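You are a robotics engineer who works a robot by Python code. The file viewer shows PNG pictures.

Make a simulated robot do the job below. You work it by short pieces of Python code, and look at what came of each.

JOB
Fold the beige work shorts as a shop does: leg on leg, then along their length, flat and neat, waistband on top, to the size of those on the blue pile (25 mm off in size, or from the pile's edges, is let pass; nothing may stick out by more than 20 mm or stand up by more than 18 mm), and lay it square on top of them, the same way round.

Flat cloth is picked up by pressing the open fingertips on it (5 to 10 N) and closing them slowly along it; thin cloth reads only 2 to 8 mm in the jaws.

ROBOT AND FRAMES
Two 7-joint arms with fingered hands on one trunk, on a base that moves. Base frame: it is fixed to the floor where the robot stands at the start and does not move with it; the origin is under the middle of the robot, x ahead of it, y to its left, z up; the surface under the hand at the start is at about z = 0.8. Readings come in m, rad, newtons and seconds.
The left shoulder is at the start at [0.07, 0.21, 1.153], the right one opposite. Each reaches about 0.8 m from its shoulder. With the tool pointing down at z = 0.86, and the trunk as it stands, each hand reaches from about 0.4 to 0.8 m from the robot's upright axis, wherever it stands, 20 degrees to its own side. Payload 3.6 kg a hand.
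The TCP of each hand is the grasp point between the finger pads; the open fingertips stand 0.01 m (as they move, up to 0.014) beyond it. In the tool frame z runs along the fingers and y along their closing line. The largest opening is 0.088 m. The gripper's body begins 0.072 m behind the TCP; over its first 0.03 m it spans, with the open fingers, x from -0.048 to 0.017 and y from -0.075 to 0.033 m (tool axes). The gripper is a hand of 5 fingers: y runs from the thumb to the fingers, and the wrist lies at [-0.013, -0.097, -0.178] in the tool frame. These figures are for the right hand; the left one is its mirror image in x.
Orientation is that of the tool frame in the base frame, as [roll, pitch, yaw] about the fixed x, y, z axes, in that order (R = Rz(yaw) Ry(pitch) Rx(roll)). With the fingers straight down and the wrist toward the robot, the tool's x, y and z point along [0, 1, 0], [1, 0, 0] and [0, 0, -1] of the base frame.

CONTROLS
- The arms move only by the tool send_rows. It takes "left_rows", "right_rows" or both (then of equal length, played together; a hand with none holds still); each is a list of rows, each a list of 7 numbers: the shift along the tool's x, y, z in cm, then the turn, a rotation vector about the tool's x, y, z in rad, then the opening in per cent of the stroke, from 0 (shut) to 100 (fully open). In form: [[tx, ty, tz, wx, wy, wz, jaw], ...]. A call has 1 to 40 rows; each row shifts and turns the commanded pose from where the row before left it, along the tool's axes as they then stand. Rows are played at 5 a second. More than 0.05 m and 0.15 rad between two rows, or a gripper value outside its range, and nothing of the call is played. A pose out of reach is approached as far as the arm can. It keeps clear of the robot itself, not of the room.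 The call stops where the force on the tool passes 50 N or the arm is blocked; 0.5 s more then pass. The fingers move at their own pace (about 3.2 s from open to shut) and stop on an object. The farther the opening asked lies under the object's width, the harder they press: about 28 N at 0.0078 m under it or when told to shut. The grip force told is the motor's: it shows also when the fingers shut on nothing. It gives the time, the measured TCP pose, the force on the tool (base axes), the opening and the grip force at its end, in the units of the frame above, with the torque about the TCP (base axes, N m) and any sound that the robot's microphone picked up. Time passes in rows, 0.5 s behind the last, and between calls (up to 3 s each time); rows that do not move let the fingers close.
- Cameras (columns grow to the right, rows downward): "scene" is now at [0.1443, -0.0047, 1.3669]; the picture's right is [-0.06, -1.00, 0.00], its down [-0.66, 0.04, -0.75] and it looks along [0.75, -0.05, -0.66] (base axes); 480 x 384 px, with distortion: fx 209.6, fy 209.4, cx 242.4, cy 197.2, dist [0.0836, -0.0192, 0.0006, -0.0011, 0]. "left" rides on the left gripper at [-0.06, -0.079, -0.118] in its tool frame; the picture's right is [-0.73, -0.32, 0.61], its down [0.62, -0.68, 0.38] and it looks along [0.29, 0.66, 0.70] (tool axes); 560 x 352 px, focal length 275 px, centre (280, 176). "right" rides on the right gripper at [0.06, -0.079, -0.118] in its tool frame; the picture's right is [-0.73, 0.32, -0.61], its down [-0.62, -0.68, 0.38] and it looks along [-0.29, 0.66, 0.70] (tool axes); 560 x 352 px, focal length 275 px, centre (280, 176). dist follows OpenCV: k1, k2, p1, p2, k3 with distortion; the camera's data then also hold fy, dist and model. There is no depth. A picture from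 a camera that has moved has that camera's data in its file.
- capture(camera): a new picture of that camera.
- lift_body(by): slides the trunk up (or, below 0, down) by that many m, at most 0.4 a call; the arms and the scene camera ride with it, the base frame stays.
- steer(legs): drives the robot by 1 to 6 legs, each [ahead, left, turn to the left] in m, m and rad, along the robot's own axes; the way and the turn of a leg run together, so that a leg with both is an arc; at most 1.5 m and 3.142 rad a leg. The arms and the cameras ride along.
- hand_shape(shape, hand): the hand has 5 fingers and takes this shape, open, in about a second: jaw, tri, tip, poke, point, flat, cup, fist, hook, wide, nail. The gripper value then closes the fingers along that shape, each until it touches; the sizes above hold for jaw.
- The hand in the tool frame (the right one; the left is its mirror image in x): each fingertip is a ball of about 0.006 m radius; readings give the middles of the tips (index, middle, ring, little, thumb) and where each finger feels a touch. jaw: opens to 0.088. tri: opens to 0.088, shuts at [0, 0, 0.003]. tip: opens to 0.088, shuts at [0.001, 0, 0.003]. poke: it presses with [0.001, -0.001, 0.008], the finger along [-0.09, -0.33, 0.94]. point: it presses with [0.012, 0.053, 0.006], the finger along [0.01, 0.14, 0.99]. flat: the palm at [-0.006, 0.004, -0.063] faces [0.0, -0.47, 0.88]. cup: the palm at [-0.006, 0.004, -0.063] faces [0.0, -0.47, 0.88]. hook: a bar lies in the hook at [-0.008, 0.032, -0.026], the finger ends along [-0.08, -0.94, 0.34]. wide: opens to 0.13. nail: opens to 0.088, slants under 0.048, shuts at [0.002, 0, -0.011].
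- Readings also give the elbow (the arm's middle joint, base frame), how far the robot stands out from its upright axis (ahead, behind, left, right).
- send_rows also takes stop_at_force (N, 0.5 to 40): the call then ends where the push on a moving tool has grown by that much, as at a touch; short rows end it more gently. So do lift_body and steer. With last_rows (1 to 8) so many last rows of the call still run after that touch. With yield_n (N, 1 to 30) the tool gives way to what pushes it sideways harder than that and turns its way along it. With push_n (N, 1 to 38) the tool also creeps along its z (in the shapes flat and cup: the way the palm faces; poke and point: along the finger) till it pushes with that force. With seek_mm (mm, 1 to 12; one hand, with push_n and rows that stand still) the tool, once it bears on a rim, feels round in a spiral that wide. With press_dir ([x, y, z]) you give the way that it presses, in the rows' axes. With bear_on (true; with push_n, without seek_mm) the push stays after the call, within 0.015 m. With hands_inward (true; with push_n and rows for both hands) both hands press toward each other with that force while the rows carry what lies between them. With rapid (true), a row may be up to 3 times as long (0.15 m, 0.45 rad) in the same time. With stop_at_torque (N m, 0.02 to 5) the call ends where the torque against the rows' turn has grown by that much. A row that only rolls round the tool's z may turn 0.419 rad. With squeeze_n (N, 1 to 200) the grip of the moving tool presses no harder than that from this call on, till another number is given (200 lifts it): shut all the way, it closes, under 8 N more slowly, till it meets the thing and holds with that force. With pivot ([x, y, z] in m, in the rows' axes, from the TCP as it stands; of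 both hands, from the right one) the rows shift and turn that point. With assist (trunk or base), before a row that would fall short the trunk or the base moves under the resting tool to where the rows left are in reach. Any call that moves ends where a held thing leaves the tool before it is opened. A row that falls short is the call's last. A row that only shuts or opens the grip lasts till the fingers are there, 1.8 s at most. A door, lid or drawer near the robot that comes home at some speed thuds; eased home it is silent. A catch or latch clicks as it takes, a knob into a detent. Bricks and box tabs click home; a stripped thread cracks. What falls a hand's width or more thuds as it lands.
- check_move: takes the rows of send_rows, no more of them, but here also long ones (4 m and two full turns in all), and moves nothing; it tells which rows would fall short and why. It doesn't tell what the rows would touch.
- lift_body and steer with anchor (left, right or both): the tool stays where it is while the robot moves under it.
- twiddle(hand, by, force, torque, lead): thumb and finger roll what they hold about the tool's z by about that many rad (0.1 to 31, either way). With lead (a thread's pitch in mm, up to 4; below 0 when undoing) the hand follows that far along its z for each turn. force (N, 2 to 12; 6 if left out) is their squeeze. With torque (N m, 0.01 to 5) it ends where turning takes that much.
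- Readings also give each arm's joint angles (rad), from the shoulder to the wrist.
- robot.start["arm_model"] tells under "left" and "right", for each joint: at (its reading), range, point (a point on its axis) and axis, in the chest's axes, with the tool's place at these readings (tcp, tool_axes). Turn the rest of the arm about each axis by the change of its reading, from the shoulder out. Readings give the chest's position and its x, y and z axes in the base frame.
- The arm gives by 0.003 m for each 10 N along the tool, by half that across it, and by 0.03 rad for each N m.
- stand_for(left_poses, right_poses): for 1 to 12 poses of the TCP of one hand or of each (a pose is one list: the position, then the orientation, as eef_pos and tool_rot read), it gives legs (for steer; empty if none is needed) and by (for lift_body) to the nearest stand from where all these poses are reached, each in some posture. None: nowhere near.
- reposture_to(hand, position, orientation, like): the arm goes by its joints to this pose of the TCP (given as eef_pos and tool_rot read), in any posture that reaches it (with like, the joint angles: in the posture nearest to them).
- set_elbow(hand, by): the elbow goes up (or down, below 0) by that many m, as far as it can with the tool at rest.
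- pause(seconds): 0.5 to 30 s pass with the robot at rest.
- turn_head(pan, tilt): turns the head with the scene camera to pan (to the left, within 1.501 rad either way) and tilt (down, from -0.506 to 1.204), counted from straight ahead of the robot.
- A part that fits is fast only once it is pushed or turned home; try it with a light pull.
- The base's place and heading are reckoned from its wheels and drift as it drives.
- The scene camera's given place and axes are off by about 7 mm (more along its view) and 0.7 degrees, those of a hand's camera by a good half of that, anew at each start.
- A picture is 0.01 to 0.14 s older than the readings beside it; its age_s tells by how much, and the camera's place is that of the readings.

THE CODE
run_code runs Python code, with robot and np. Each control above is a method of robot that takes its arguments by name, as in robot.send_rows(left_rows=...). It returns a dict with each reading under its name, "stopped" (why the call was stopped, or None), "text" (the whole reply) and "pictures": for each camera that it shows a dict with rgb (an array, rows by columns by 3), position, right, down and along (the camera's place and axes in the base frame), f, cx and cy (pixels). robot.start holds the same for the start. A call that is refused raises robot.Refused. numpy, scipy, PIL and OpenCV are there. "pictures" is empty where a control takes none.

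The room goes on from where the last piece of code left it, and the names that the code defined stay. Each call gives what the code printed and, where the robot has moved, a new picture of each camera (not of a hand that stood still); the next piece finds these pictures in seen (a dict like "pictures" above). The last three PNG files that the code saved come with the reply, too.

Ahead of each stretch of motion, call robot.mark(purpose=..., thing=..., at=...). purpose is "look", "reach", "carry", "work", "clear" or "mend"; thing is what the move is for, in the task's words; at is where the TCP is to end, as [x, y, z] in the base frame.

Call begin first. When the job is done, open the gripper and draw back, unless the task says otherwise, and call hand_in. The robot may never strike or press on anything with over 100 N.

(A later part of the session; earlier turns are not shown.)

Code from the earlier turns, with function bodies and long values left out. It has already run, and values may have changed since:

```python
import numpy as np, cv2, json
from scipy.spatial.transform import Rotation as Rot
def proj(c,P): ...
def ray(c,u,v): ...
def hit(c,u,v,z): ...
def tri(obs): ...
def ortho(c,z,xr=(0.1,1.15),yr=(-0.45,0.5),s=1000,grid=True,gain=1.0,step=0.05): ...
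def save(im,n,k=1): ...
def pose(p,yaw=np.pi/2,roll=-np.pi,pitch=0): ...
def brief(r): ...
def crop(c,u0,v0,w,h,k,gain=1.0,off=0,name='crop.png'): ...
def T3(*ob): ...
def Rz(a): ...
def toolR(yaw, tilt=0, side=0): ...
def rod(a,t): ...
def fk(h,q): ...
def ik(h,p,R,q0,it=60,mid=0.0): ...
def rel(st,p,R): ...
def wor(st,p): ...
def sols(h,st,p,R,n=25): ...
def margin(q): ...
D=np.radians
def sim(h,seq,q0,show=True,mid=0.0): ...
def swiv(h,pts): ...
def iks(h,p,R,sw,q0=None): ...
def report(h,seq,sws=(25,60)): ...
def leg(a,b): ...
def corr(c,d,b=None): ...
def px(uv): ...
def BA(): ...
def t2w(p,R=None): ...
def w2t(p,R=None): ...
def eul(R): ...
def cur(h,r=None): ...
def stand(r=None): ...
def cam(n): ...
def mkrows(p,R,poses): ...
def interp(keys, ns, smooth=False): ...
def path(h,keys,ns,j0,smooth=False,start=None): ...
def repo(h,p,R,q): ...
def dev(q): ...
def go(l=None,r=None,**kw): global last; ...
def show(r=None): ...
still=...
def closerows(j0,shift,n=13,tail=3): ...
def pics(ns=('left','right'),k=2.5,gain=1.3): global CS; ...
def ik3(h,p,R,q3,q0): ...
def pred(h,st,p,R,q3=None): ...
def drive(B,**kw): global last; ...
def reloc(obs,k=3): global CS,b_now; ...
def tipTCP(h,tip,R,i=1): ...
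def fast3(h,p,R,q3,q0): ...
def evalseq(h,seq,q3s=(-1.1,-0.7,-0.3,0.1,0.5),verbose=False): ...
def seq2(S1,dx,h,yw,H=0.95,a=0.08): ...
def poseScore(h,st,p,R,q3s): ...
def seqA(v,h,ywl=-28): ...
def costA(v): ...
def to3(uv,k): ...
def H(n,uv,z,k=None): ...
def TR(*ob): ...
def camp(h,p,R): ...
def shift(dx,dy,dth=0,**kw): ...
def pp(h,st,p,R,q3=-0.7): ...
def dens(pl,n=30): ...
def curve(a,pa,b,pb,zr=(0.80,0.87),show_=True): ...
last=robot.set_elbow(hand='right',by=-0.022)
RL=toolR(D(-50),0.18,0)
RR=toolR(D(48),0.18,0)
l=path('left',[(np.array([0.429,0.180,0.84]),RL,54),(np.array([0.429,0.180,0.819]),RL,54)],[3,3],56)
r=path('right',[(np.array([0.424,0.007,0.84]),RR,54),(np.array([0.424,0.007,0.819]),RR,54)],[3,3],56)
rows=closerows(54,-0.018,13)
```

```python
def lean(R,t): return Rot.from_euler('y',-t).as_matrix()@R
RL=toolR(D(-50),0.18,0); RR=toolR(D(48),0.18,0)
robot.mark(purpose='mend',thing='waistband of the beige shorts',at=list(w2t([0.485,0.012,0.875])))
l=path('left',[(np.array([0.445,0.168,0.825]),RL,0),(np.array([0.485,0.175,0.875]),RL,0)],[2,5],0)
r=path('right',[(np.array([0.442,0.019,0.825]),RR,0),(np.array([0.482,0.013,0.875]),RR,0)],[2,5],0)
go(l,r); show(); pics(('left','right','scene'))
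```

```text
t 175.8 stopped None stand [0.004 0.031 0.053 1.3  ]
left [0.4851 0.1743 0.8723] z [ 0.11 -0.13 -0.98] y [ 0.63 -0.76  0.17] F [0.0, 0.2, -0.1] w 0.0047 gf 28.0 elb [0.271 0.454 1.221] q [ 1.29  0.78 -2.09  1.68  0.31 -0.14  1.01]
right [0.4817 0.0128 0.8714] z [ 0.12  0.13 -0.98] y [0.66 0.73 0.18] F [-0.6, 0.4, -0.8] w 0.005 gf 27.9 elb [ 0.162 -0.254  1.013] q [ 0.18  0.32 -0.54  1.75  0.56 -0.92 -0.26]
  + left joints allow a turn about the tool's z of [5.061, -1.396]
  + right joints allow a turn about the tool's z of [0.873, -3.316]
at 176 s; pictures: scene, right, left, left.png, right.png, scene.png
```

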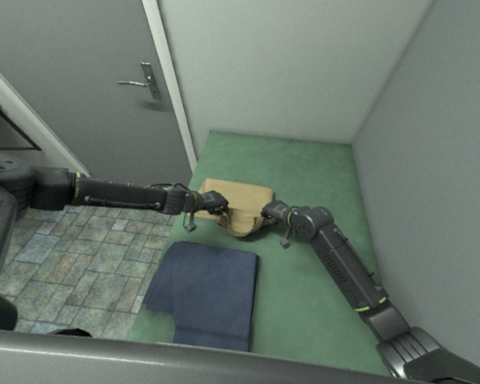

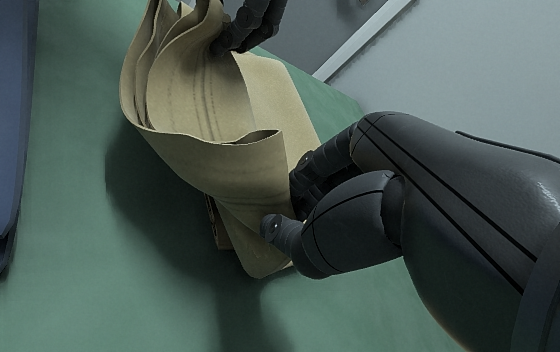

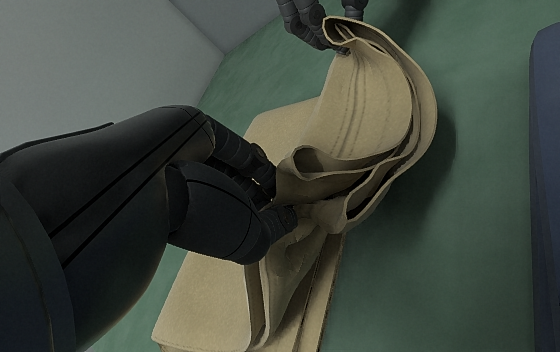

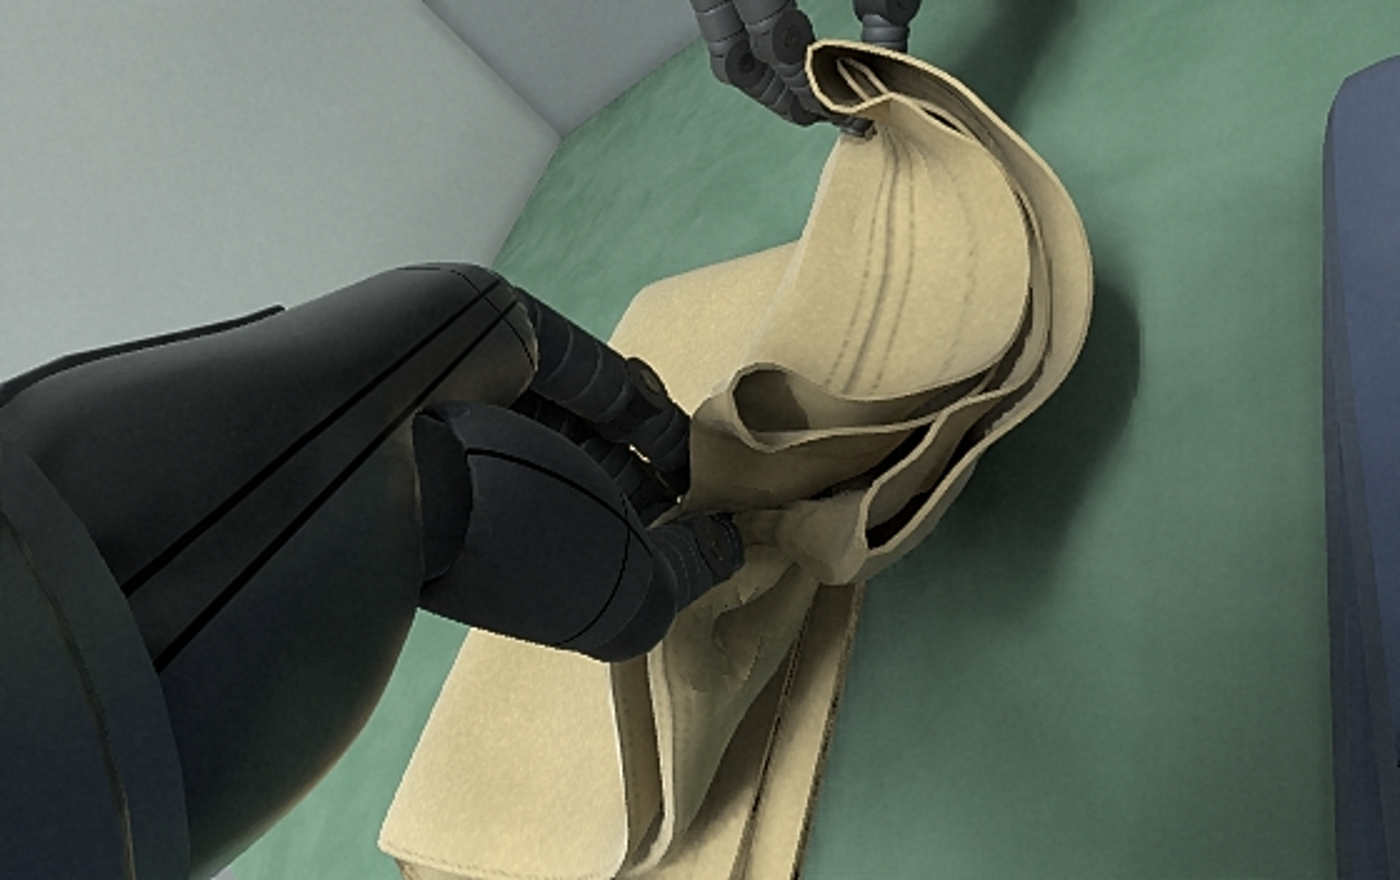

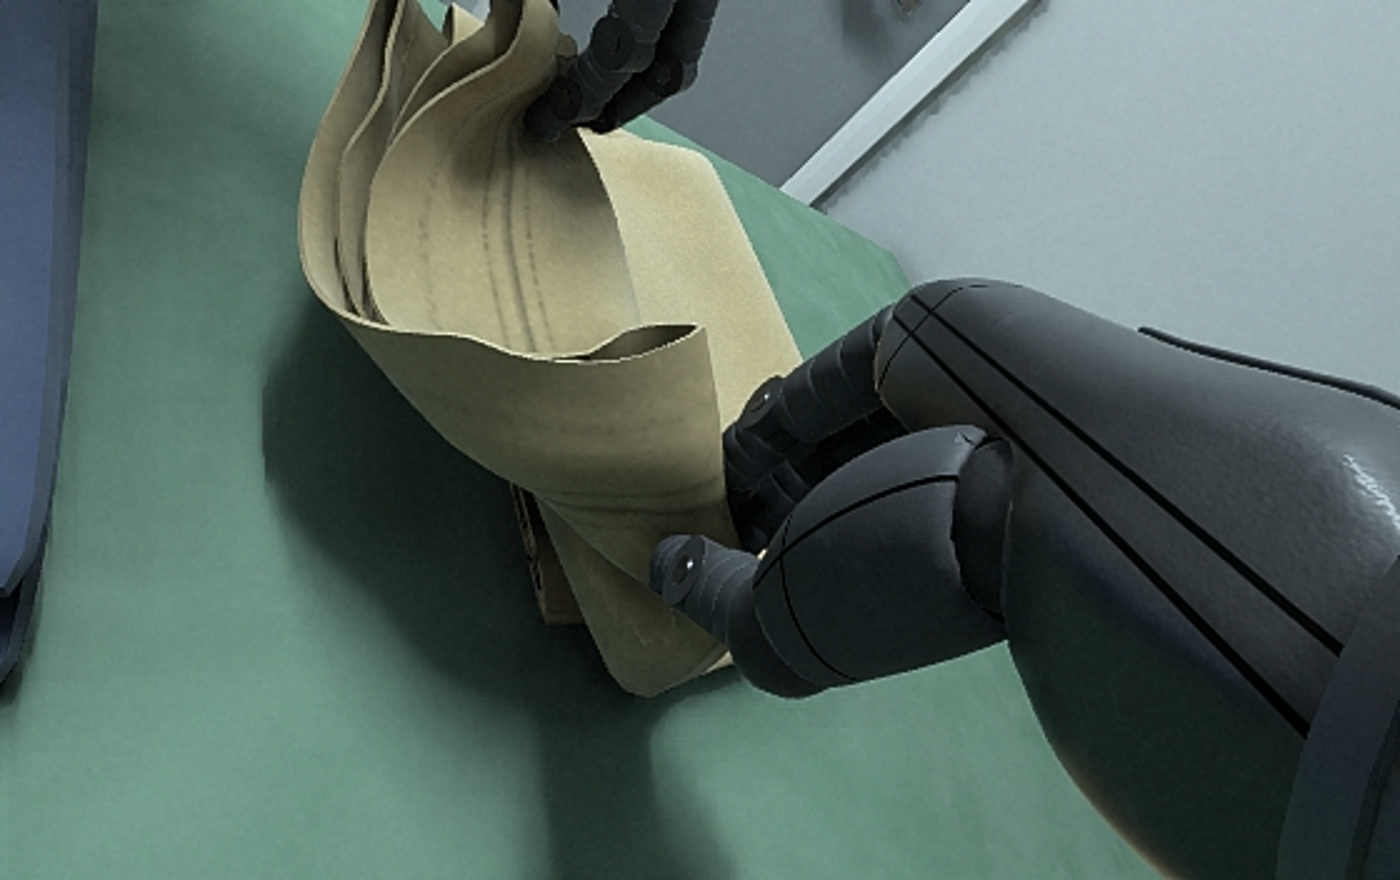

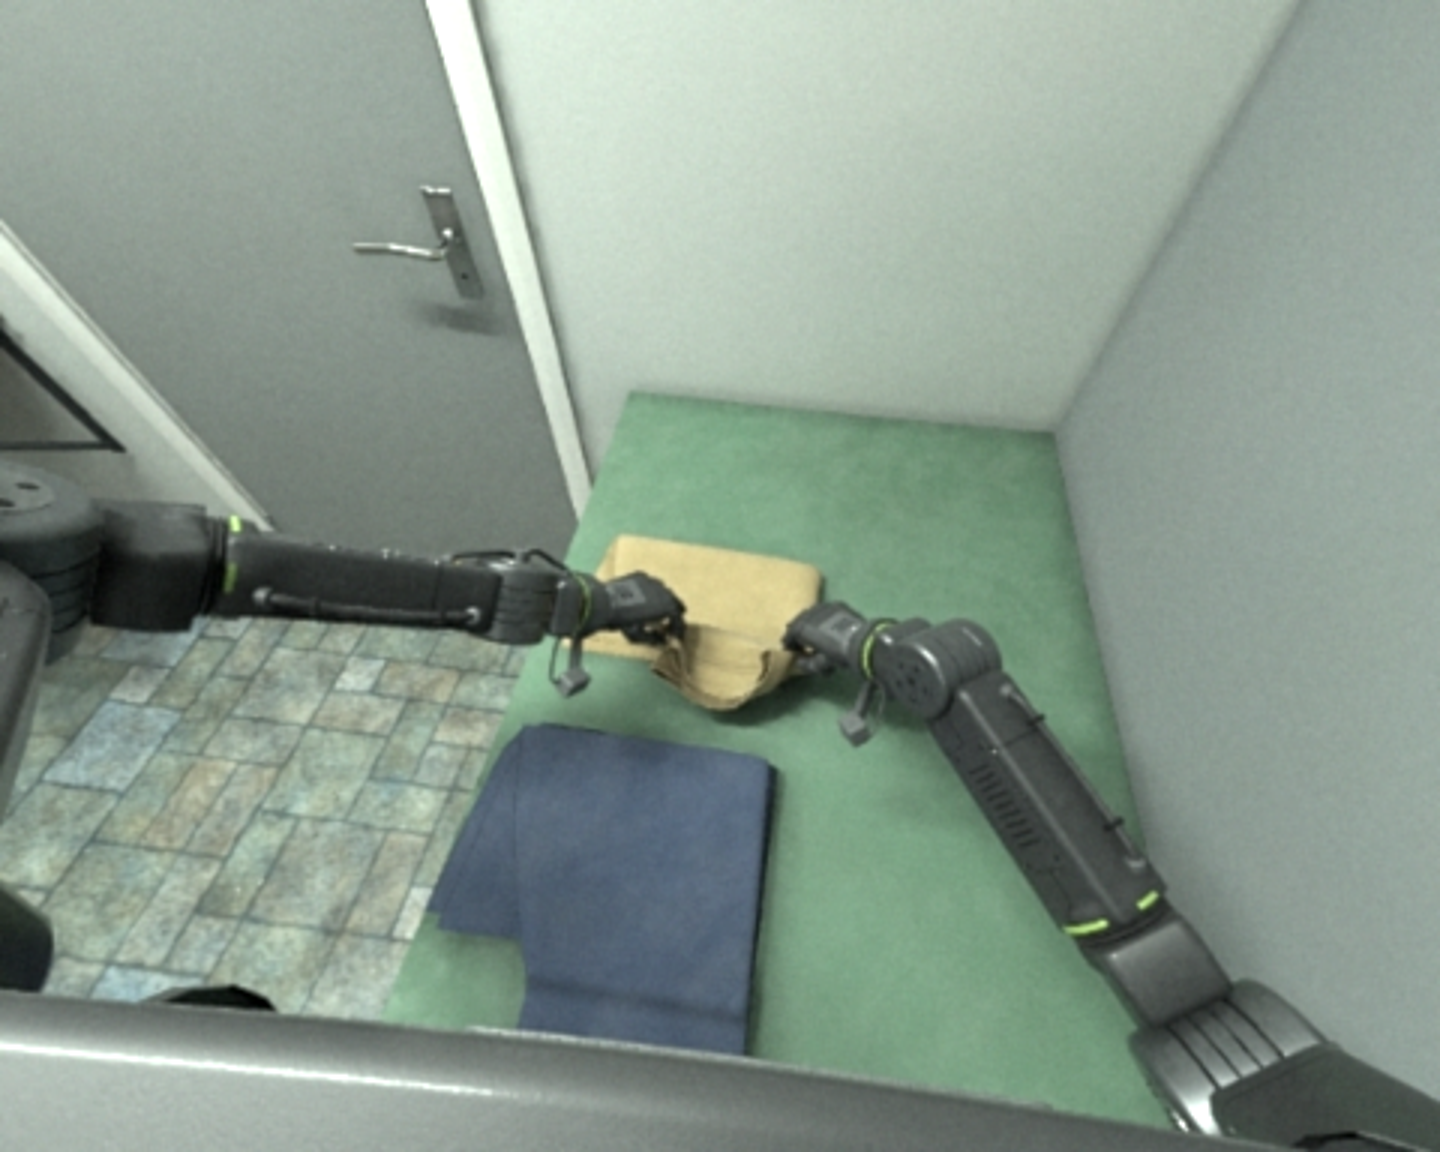

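```python
def RLR(a,t): return toolR(D(-a),t,0),toolR(D(a),t,0)
K=[(0.56,0.935,42,0.22),(0.64,1.015,36,0.28),(0.69,1.035,33,0.32),(0.722,1.012,33,0.32)]
ns=[5,5,3,3]
l=path('left',[(np.array([x+0.002,0.178,z]),RLR(a,t)[0],0) for x,z,a,t in K],ns,0,smooth=True)
r=path('right',[(np.array([x,0.011,z]),RLR(a,t)[1],0) for x,z,a,t in K],ns,0,smooth=True)
print(np.abs(np.array(l))[:,:6].max(0),np.abs(np.array(r))[:,:6].max(0))
print(robot.check_move(left_rows=l,right_rows=r)['text'][:600])
st=stand()
for x,z,a,t in K:
    pred('left',st,np.array([x,0.178,z]),RLR(a,t)[0]); pred('right',st,np.array([x,0.011,z]),RLR(a,t)[1])
```

```text
[1.4615 1.9572 1.5586 0.0163 0.0064 0.0344] [1.4236 1.9572 1.5586 0.0163 0.0064 0.0261]
every row is in reach
left fingertips at the last pose, as now bent (base frame): [[0.718, 0.145, 1.013], [0.726, 0.159, 1.013], [0.729, 0.174, 1.014], [0.735, 0.185, 1.024], [0.712, 0.156, 1.014]]
right fingertips at the last pose, as now bent (base frame): [[0.715, 0.001, 1.013], [0.72, -0.012, 1.012], [0.72, -0.028, 1.013], [0.725, -0.04, 1.023], [0.704, -0.008, 1.013]]
l [0.56  0.178 0.935] e 0.000 q [ 1.44  0.72 -2.09  1.58  0.7  -0.15  0.84] elb [0.293 0.44  1.255] wr [0.469 0.277 1.087] wr rel [ 0.48  0.22 -0.21]
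r [0.56  0.011 0.935] e 0.000 q [ 0.41  0.29 -0.54  1.64  0.57 -0.98 -0.14] elb [ 0.226 -0.243  1.036] wr [ 0.469 -0.088  1.087] wr rel [ 0.46 -0.14 -0.21]
l [0.64  0.178 1.015] e 0.000 q [ 1.6   0.62 -2.09  1.4   1.35 -0.16  0.37] elb [0.316 0.415 1.294] wr [0.532 0.272 1.159] wr rel [ 0.54  0.21 -0.14]
r [0.64  0.011 1.015] e 0.000 q [ 0.66  0.25 -0.54  1.48  0.58 -1.01 -0.05] elb [ 0.29  -0.226  1.079] wr [ 0.532 -0.083  1.159] wr rel [ 0.52 -0.14 -0.14]
l [0.69  0.178 1.035] e 0.000 q [ 1.6   0.51 -2.09  1.18  1.9  -0.15 -0.11] elb [0.333 0.385 1.294] wr [0.573 0.269 1.173] wr rel [ 0.58  0.21 -0.13]
r [0.69  0.011 1.035] e 0.000 q [ 0.79  0.19 -0.54  1.27  0.6  -0.93 -0.07] elb [ 0.319 -0.208  1.106] wr [ 0.573 -0.08   1.173] wr rel [ 0.56 -0.14 -0.13]
l [0.722 0.178 1.012] e 0.000 q [ 1.51  0.37 -2.09  0.88  2.63 -0.22 -0.83] elb [0.348 0.346 1.268] wr [0.605 0.269 1.15 ] wr rel [ 0.61  0.21 -0.15]
r [0.722 0.011 1.012] e 0.000 q [ 0.88  0.13 -0.54  1.    0.67 -0.8  -0.21] elb [ 0.334 -0.188  1.124] wr [ 0.605 -0.08   1.15 ] wr rel [ 0.59 -0.14 -0.15]
at 176 s; pictures: scene
```

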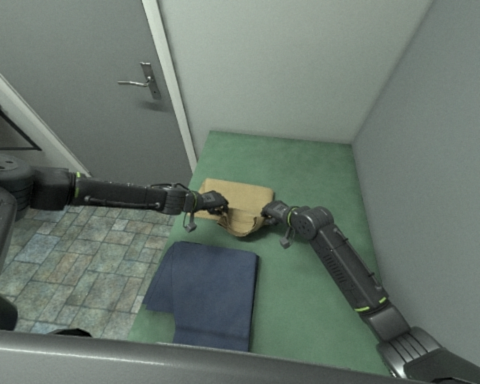

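```python
robot.mark(purpose='mend',thing='second fold of the beige shorts',at=list(w2t([0.722,0.011,1.012])))
last=robot.set_elbow(hand='left',by=-0.11); show()
l=path('left',[(np.array([x+0.002,0.178,z]),RLR(a,t)[0],0) for x,z,a,t in K],ns,0,smooth=True)
r=path('right',[(np.array([x,0.011,z]),RLR(a,t)[1],0) for x,z,a,t in K],ns,0,smooth=True)
go(l,r); show(); pics(('left','right','scene'))
```

```text
t 177.7 stopped None stand [0.003 0.031 0.053 1.301]
left [0.4855 0.1742 0.8728] z [ 0.11 -0.13 -0.98] y [ 0.63 -0.76  0.17] F [-0.1, 0.1, 0.1] w 0.0047 gf 28.0 elb [0.188 0.45  1.111] q [ 0.58  0.78 -1.09  1.67  1.08 -0.55 -0.26]
right [0.4819 0.0131 0.8716] z [ 0.12  0.13 -0.98] y [0.66 0.73 0.18] F [-0.7, 0.3, -1.3] w 0.005 gf 27.8 elb [ 0.162 -0.254  1.014] q [ 0.18  0.32 -0.55  1.74  0.56 -0.91 -0.26]
t 181.6 stopped None stand [0.006 0.031 0.053 1.3  ]
left [0.7248 0.1793 1.0114] z [ 0.27 -0.17 -0.95] y [ 0.8  -0.51  0.32] F [-0.7, -0.3, 0.0] w 0.0029 gf 27.7 elb [0.319 0.341 1.166] q [ 1.04  0.35 -0.91  0.9   1.24 -0.66 -0.41]
right [0.7222 0.0111 1.0123] z [ 0.26  0.17 -0.95] y [0.8  0.52 0.31] F [-0.1, 2.3, -0.7] w 0.0043 gf 27.5 elb [ 0.334 -0.198  1.125] q [ 0.88  0.17 -0.6   1.04  0.69 -0.79 -0.15]
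  + left joints allow a turn about the tool's z of [0.349, 0.0]
  + right joints allow a turn about the tool's z of [1.571, -0.698]
at 182 s; pictures: scene, right, left, left.png, right.png, scene.png
```

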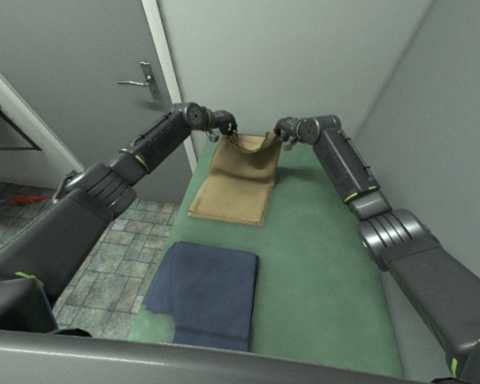

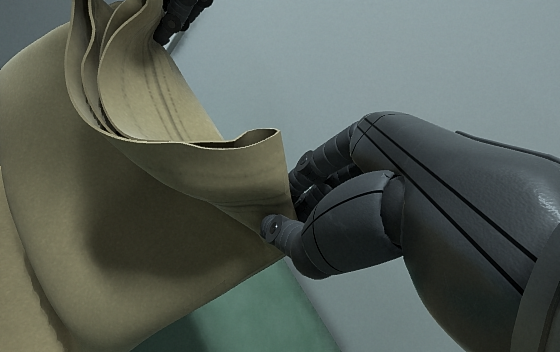

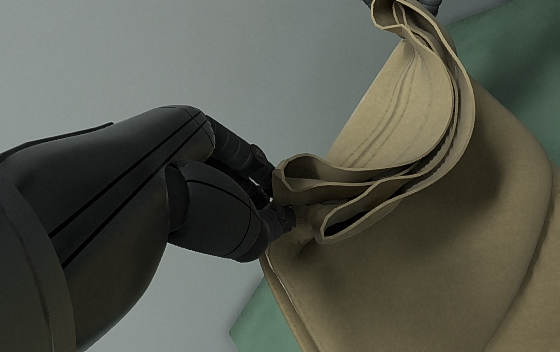

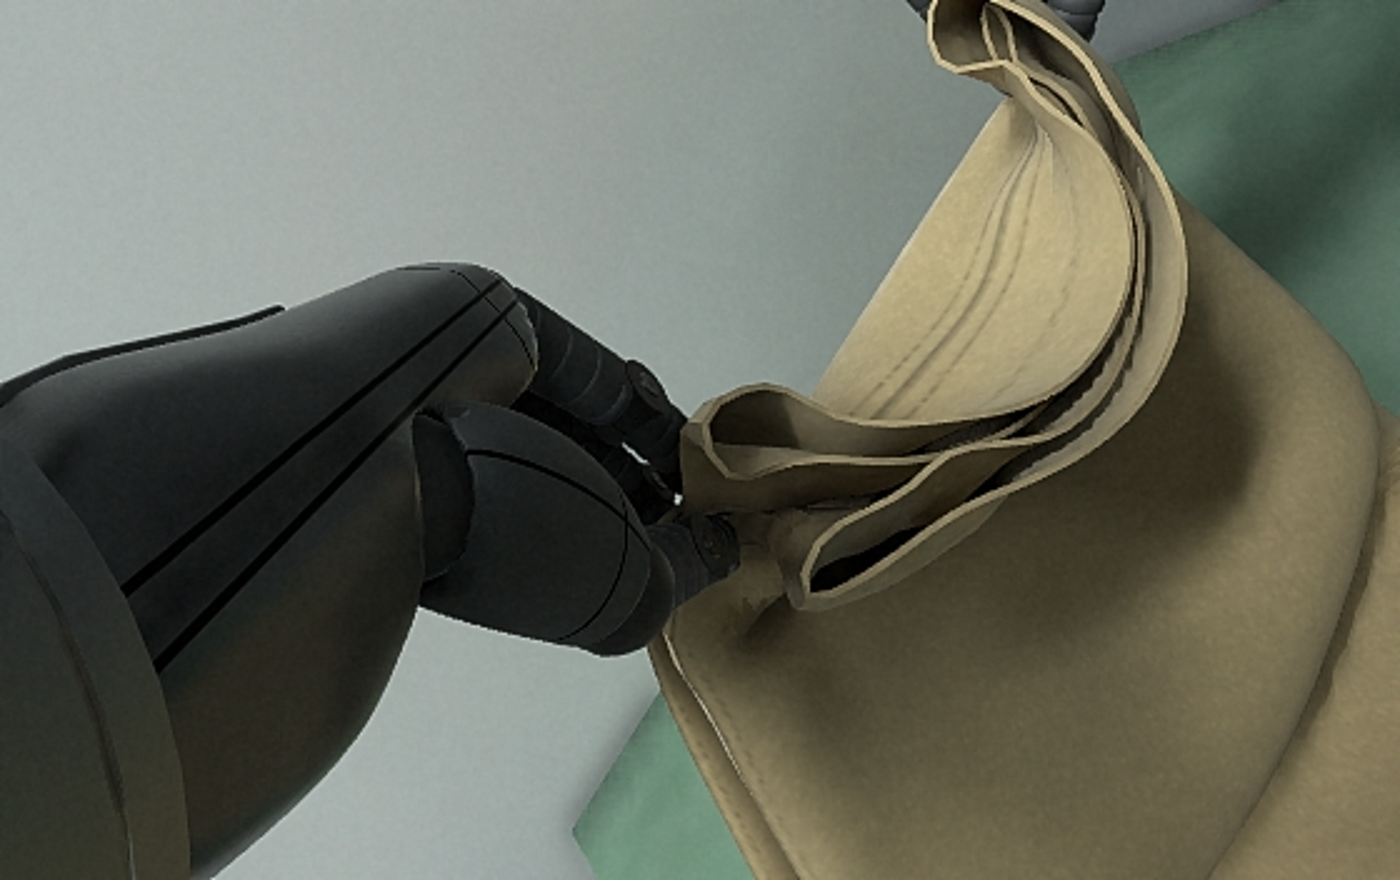

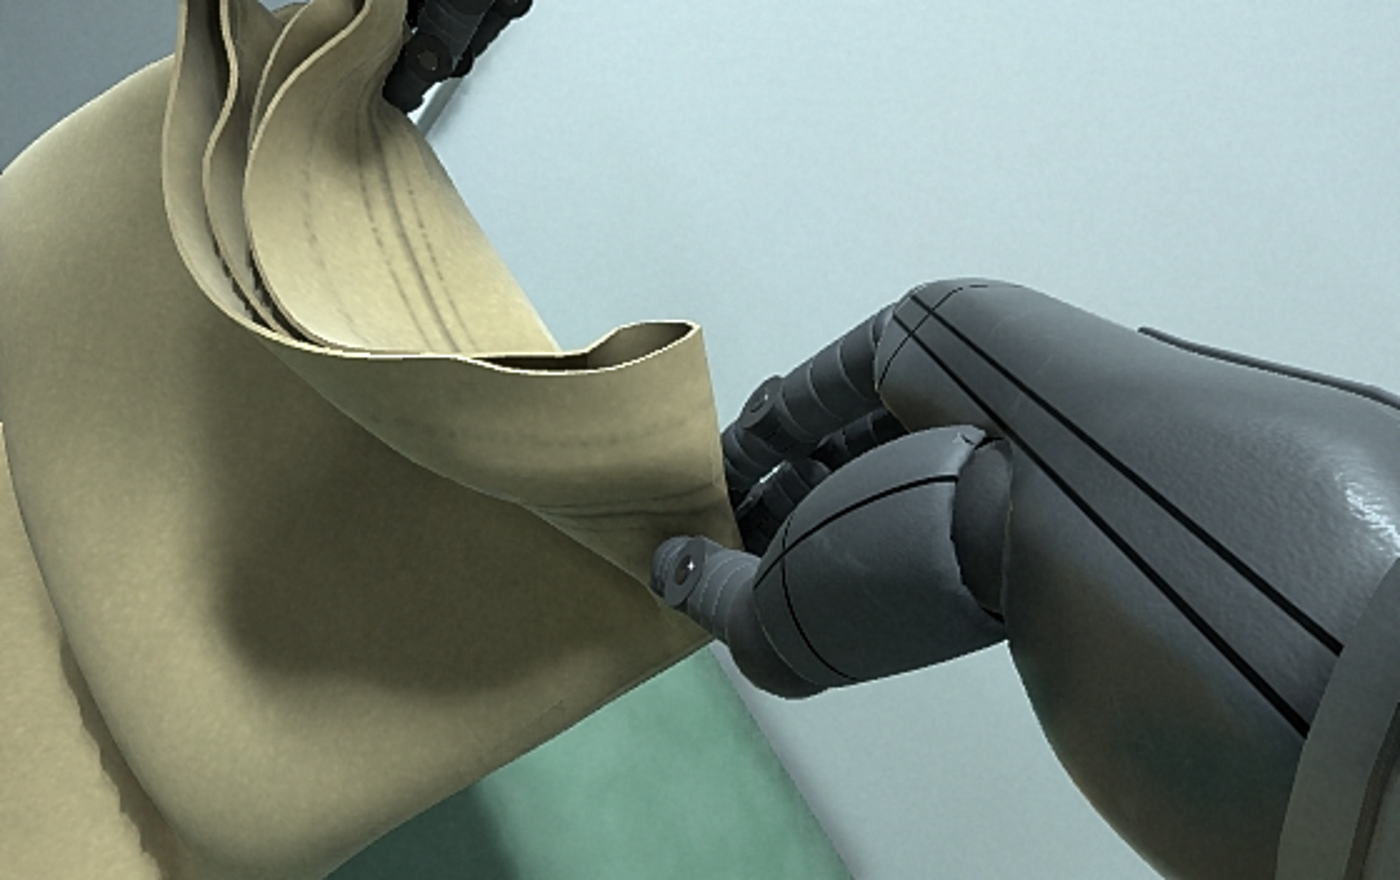

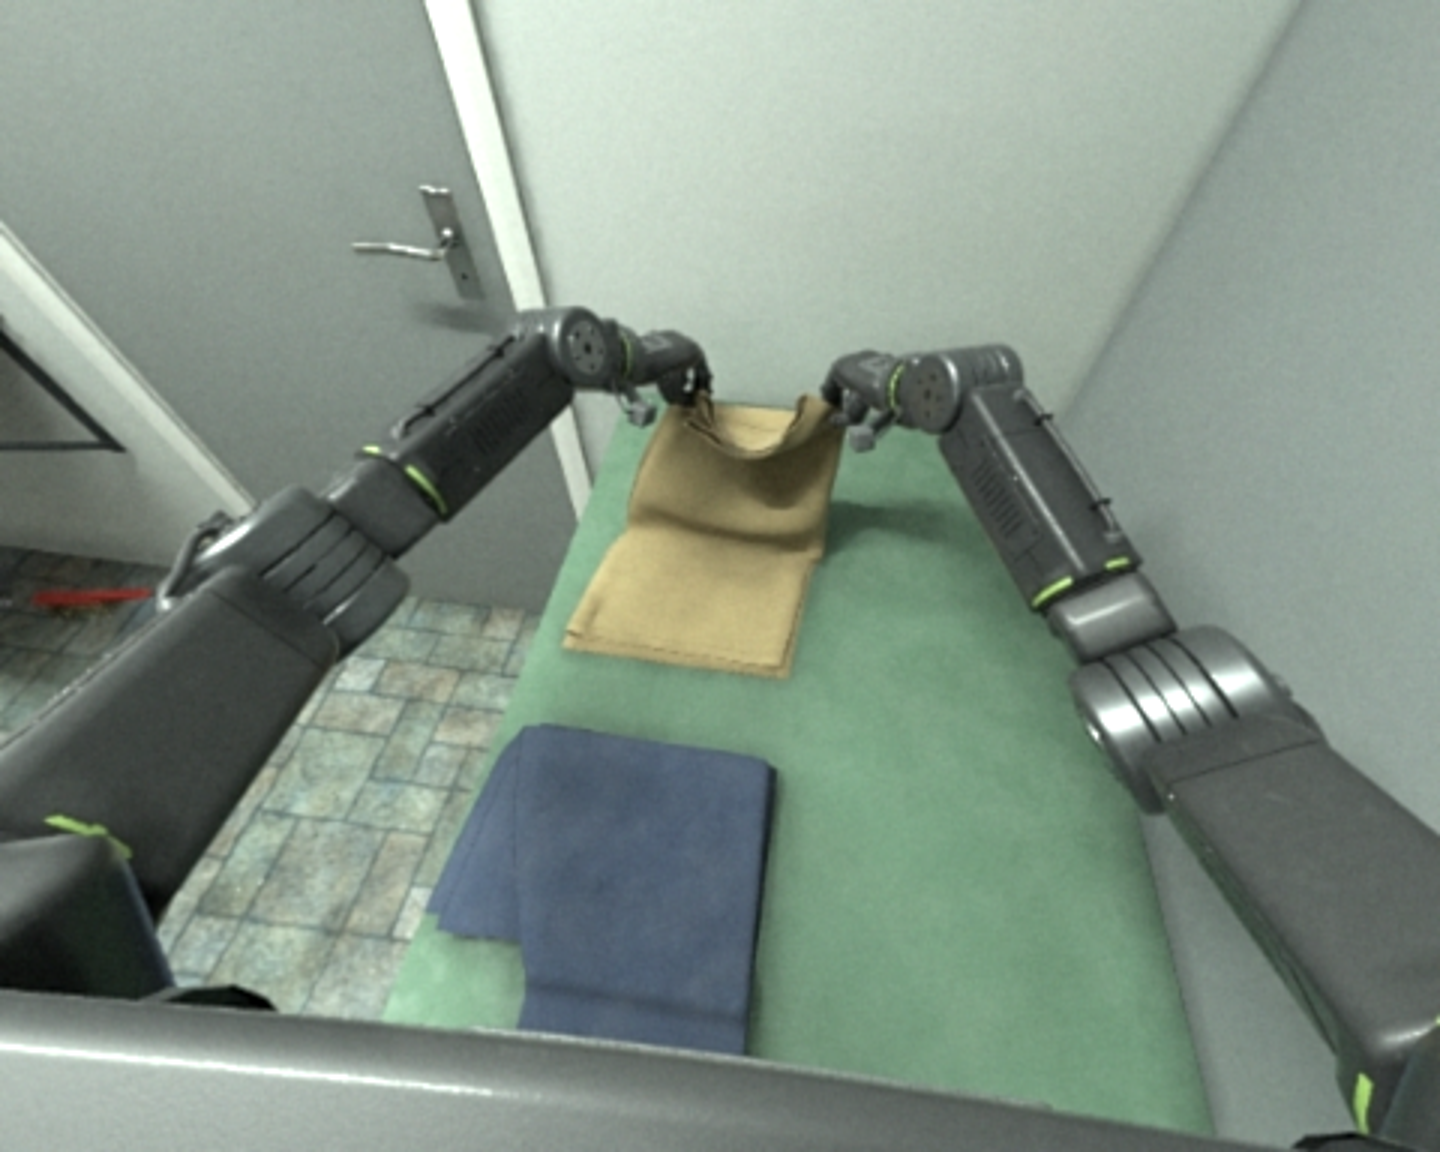

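```python
st=stand()
for x,z,a,t in [(0.77,1.03,33,0.5),(0.79,1.015,33,0.6),(0.81,1.0,33,0.7),(0.83,0.98,30,0.8)]:
    for tz in (1.30,1.2):
        s2=(st[0],st[1],st[2],tz)
        pred('left',s2,np.array([x,0.176,z]),RLR(a,t)[0]); pred('right',s2,np.array([x,0.013,z]),RLR(a,t)[1])
print({k:v for k,v in last.items() if 'stand' in k or 'out' in k})
im=CS['scene']['rgb'][110:250,170:310]; save(np.ascontiguousarray(im),'crop.png',8)
for uv in [(628,520),(620,540),(822,553),(812,565),(565,645),(788,675)]: print(uv,np.round(H('scene',uv,0.81),3))
```

```text
l [0.77  0.176 1.03 ] e 0.000 q [ 1.16  0.18 -0.91  0.44  1.81 -0.52 -1.06] elb [0.347 0.291 1.196] wr [0.634 0.279 1.14 ] wr rel [ 0.64  0.21 -0.16]
r [0.77  0.013 1.03 ] e 0.000 q [ 1.    0.1  -0.6   0.72  0.98 -0.51 -0.47] elb [ 0.355 -0.177  1.155] wr [ 0.634 -0.09   1.14 ] wr rel [ 0.62 -0.15 -0.16]
l [0.77  0.176 1.03 ] e 0.000 q [ 1.24  0.3  -0.91  0.76  1.46 -0.63 -0.56] elb [0.346 0.329 1.121] wr [0.634 0.279 1.14 ] wr rel [ 0.64  0.21 -0.06]
r [0.77  0.013 1.03 ] e 0.000 q [ 1.09  0.16 -0.6   0.93  0.83 -0.72 -0.21] elb [ 0.367 -0.194  1.081] wr [ 0.634 -0.09   1.14 ] wr rel [ 0.62 -0.15 -0.06]
l [0.79  0.176 1.015] e 0.015 q [ 1.19  0.09 -0.9   0.19  2.26 -0.52 -1.54] elb [0.353 0.263 1.203] wr [0.63  0.281 1.111] wr rel [ 0.64  0.22 -0.19]
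r [0.79  0.013 1.015] e 0.000 q [ 1.12  0.   -0.6   0.31  1.7  -0.36 -1.25] elb [ 0.369 -0.145  1.188] wr [ 0.646 -0.096  1.107] wr rel [ 0.63 -0.16 -0.19]
l [0.79  0.176 1.015] e 0.000 q [ 1.26  0.21 -0.91  0.51  1.81 -0.54 -0.97] elb [0.354 0.302 1.125] wr [0.646 0.285 1.107] wr rel [ 0.65  0.22 -0.09]
r [0.79  0.013 1.015] e 0.000 q [ 1.09  0.13 -0.6   0.78  1.   -0.54 -0.42] elb [ 0.368 -0.184  1.082] wr [ 0.646 -0.096  1.107] wr rel [ 0.63 -0.16 -0.09]
l [0.81  0.176 1.   ] e 0.037 q [ 1.14  0.08 -0.88  0.19  2.5  -0.5  -1.79] elb [0.349 0.262 1.191] wr [0.622 0.28  1.087] wr rel [ 0.63  0.22 -0.21]
r [0.81  0.013 1.   ] e 0.021 q [ 1.12 -0.03 -0.6   0.19  2.24 -0.36 -1.8 ] elb [ 0.368 -0.137  1.188] wr [ 0.638 -0.1    1.081] wr rel [ 0.62 -0.16 -0.22]
l [0.81  0.176 1.   ] e 0.011 q [ 1.3   0.09 -0.91  0.19  2.28 -0.55 -1.49] elb [0.362 0.266 1.136] wr [0.647 0.286 1.076] wr rel [ 0.65  0.22 -0.12]
r [0.81  0.013 1.   ] e 0.000 q [ 1.15  0.06 -0.6   0.5   1.49 -0.38 -0.96] elb [ 0.374 -0.163  1.098] wr [ 0.659 -0.1    1.074] wr rel [ 0.65 -0.17 -0.13]
l [0.83  0.176 0.98 ] e 0.059 q [ 1.08  0.06 -0.7   0.2   2.6  -0.47 -2.05] elb [0.343 0.258 1.177] wr [0.611 0.271 1.061] wr rel [ 0.62  0.21 -0.24]
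r [0.83  0.013 0.98 ] e 0.044 q [ 1.07 -0.04 -0.56  0.19  2.63 -0.34 -2.22] elb [ 0.362 -0.134  1.174] wr [ 0.626 -0.095  1.055] wr rel [ 0.61 -0.16 -0.25]
l [0.83  0.176 0.98 ] e 0.027 q [ 1.24  0.08 -0.85  0.2   2.52 -0.47 -1.77] elb [0.358 0.261 1.119] wr [0.64  0.278 1.042] wr rel [ 0.65  0.21 -0.16]
r [0.83  0.013 0.98 ] e 0.011 q [ 1.21 -0.03 -0.6   0.19  2.31 -0.32 -1.8 ] elb [ 0.377 -0.135  1.117] wr [ 0.656 -0.095  1.037] wr rel [ 0.64 -0.16 -0.16]
{"left joints allow a turn about the tool's z of": [0.349, 0.0], "right joints allow a turn about the tool's z of": [1.571, -0.698], 'stands out': [0.77, 0.27, 0.37, 0.32]}
(628, 520) [0.709 0.277 0.81 ]
(620, 540) [0.671 0.278 0.81 ]
(822, 553) [ 0.693 -0.002  0.81 ]
(812, 565) [0.67 0.01 0.81]
(565, 645) [0.496 0.302 0.81 ]
(788, 675) [0.497 0.025 0.81 ]
at 182 s; pictures: crop.png
```

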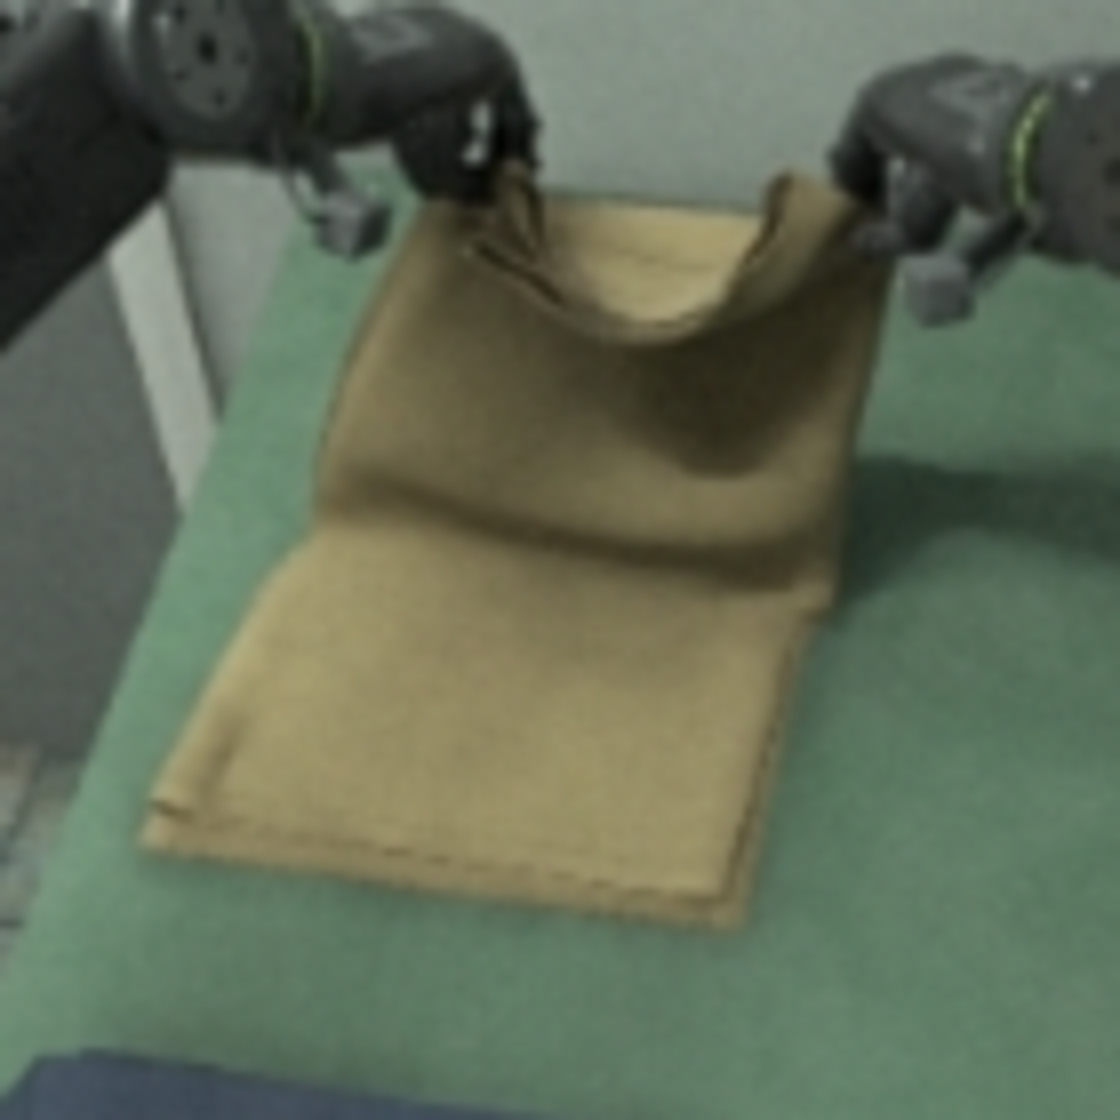

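```python
for n in CS: print(n,np.round(CS[n]['position'],3))
for uv in [(5,440),(30,560),(65,630),(110,730),(170,840)]: print('R sil',uv,[np.round(H('right',uv,z),3) for z in (0.812,0.84,0.87)])
for uv in [(60,690),(100,770),(150,865)]: print('R shadow',uv,[np.round(H('right',uv,z),3) for z in (0.812,)])
for uv in [(1378,440),(1360,560),(1310,700),(1260,800),(1212,875)]: print('L sil',uv,[np.round(H('left',uv,z),3) for z in (0.812,0.84,0.87)])
for uv in [(330,876),(400,825),(480,780),(600,715),(700,650)]:
    a=H('right',uv,0.8); c=CS['right']['position']; print('R edge',uv,np.round(a,3))
```

```text
scene [0.132 0.045 1.489]
left [0.598 0.194 1.096]
right [0.597 0.001 1.098]
R sil (5, 440) [array([0.69 , 0.192, 0.812]), array([0.681, 0.173, 0.84 ]), array([0.671, 0.153, 0.87 ])]
R sil (30, 560) [array([0.684, 0.142, 0.812]), array([0.676, 0.128, 0.84 ]), array([0.667, 0.114, 0.87 ])]
R sil (65, 630) [array([0.686, 0.114, 0.812]), array([0.677, 0.103, 0.84 ]), array([0.668, 0.091, 0.87 ])]
R sil (110, 730) [array([0.687, 0.076, 0.812]), array([0.678, 0.069, 0.84 ]), array([0.669, 0.061, 0.87 ])]
R sil (170, 840) [array([0.691, 0.036, 0.812]), array([0.682, 0.032, 0.84 ]), array([0.672, 0.029, 0.87 ])]
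R shadow (60, 690) [array([0.68 , 0.094, 0.812])]
R shadow (100, 770) [array([0.681, 0.065, 0.812])]
R shadow (150, 865) [array([0.684, 0.032, 0.812])]
L sil (1378, 440) [array([0.694, 0.001, 0.812]), array([0.685, 0.02 , 0.84 ]), array([0.674, 0.04 , 0.87 ])]
L sil (1360, 560) [array([0.686, 0.051, 0.812]), array([0.677, 0.065, 0.84 ]), array([0.668, 0.08 , 0.87 ])]
L sil (1310, 700) [array([0.685, 0.104, 0.812]), array([0.676, 0.113, 0.84 ]), array([0.667, 0.123, 0.87 ])]
L sil (1260, 800) [array([0.687, 0.141, 0.812]), array([0.678, 0.146, 0.84 ]), array([0.669, 0.152, 0.87 ])]
L sil (1212, 875) [array([0.691, 0.169, 0.812]), array([0.681, 0.171, 0.84 ]), array([0.672, 0.174, 0.87 ])]
R edge (330, 876) [ 0.733 -0.001  0.8  ]
R edge (400, 825) [ 0.763 -0.     0.8  ]
R edge (480, 780) [ 0.803 -0.003  0.8  ]
R edge (600, 715) [ 0.885 -0.011  0.8  ]
R edge (700, 650) [ 0.993 -0.015  0.8  ]
at 182 s; pictures: none, as the robot has not moved
```

```python
K=[(0.68,1.012,33,0.33),(0.62,0.965,34,0.35),(0.56,0.905,36,0.37),(0.51,0.853,38,0.4),(0.484,0.828,38,0.4)]
ns=[3,4,4,4,3]
robot.mark(purpose='mend',thing='second fold of the beige shorts',at=list(w2t([0.482,0.014,0.82])))
l=path('left',[(np.array([x+0.002,0.177,z]),RLR(a,t)[0],0) for x,z,a,t in K],ns,0,smooth=True)
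r=path('right',[(np.array([x,0.014,z]),RLR(a,t)[1],0) for x,z,a,t in K],ns,0,smooth=True)
st=stand()
for x,z,a,t in K[2:]: pred('right',st,np.array([x,0.014,z]),RLR(a,t)[1],-0.65)
c=robot.check_move(left_rows=l,right_rows=r)['text']; print(c[:100])
```

```text
r [0.56  0.014 0.905] e 0.000 q [ 0.33  0.36 -0.65  1.62  0.41 -0.66  0.08] elb [ 0.206 -0.26   1.031] wr [ 0.442 -0.087  1.036] wr rel [ 0.43 -0.14 -0.26]
r [0.51  0.014 0.853] e 0.000 q [ 0.16  0.37 -0.65  1.62  0.37 -0.49  0.03] elb [ 0.16  -0.266  1.016] wr [ 0.393 -0.094  0.979] wr rel [ 0.38 -0.14 -0.32]
r [0.484 0.014 0.828] e 0.000 q [ 0.09  0.36 -0.65  1.62  0.31 -0.42  0.03] elb [ 0.137 -0.266  1.011] wr [ 0.367 -0.094  0.954] wr rel [ 0.35 -0.14 -0.35]
every row is in reach
left fingertips at the last pose, as now bent (base frame): [[0.479, 0.15, 0.8
at 182 s; pictures: scene
```

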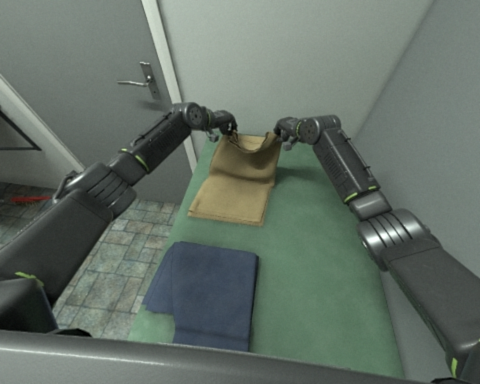

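```python
r=path('right',[(np.array([x,0.014,z]),toolR(D(30),0.34,0),0) for x,z,a,t in K],ns,0,smooth=True)
go(l,r); show(); pics(('left','right','scene'))
```

```text
t 186.2 stopped None stand [0.003 0.031 0.053 1.3  ]
left [0.4844 0.1777 0.8287] z [ 0.3  -0.24 -0.92] y [ 0.73 -0.57  0.39] F [1.3, 1.6, 1.7] w 0.0029 gf 28.0 elb [0.14  0.432 1.069] q [ 0.3   0.71 -0.93  1.58  0.75 -0.21 -0.05]
right [0.4839 0.0155 0.8279] z [ 0.29  0.17 -0.94] y [0.82 0.47 0.33] F [0.3, -0.4, 0.0] w 0.0041 gf 27.7 elb [ 0.122 -0.239  1.001] q [ 0.04  0.27 -0.59  1.66  0.05 -0.56  0.24]
  + left joints allow a turn about the tool's z of [0.0, -0.873]
  + right joints allow a turn about the tool's z of [0.524, -0.873]
at 186 s; pictures: scene, right, left, left.png, right.png, scene.png
```

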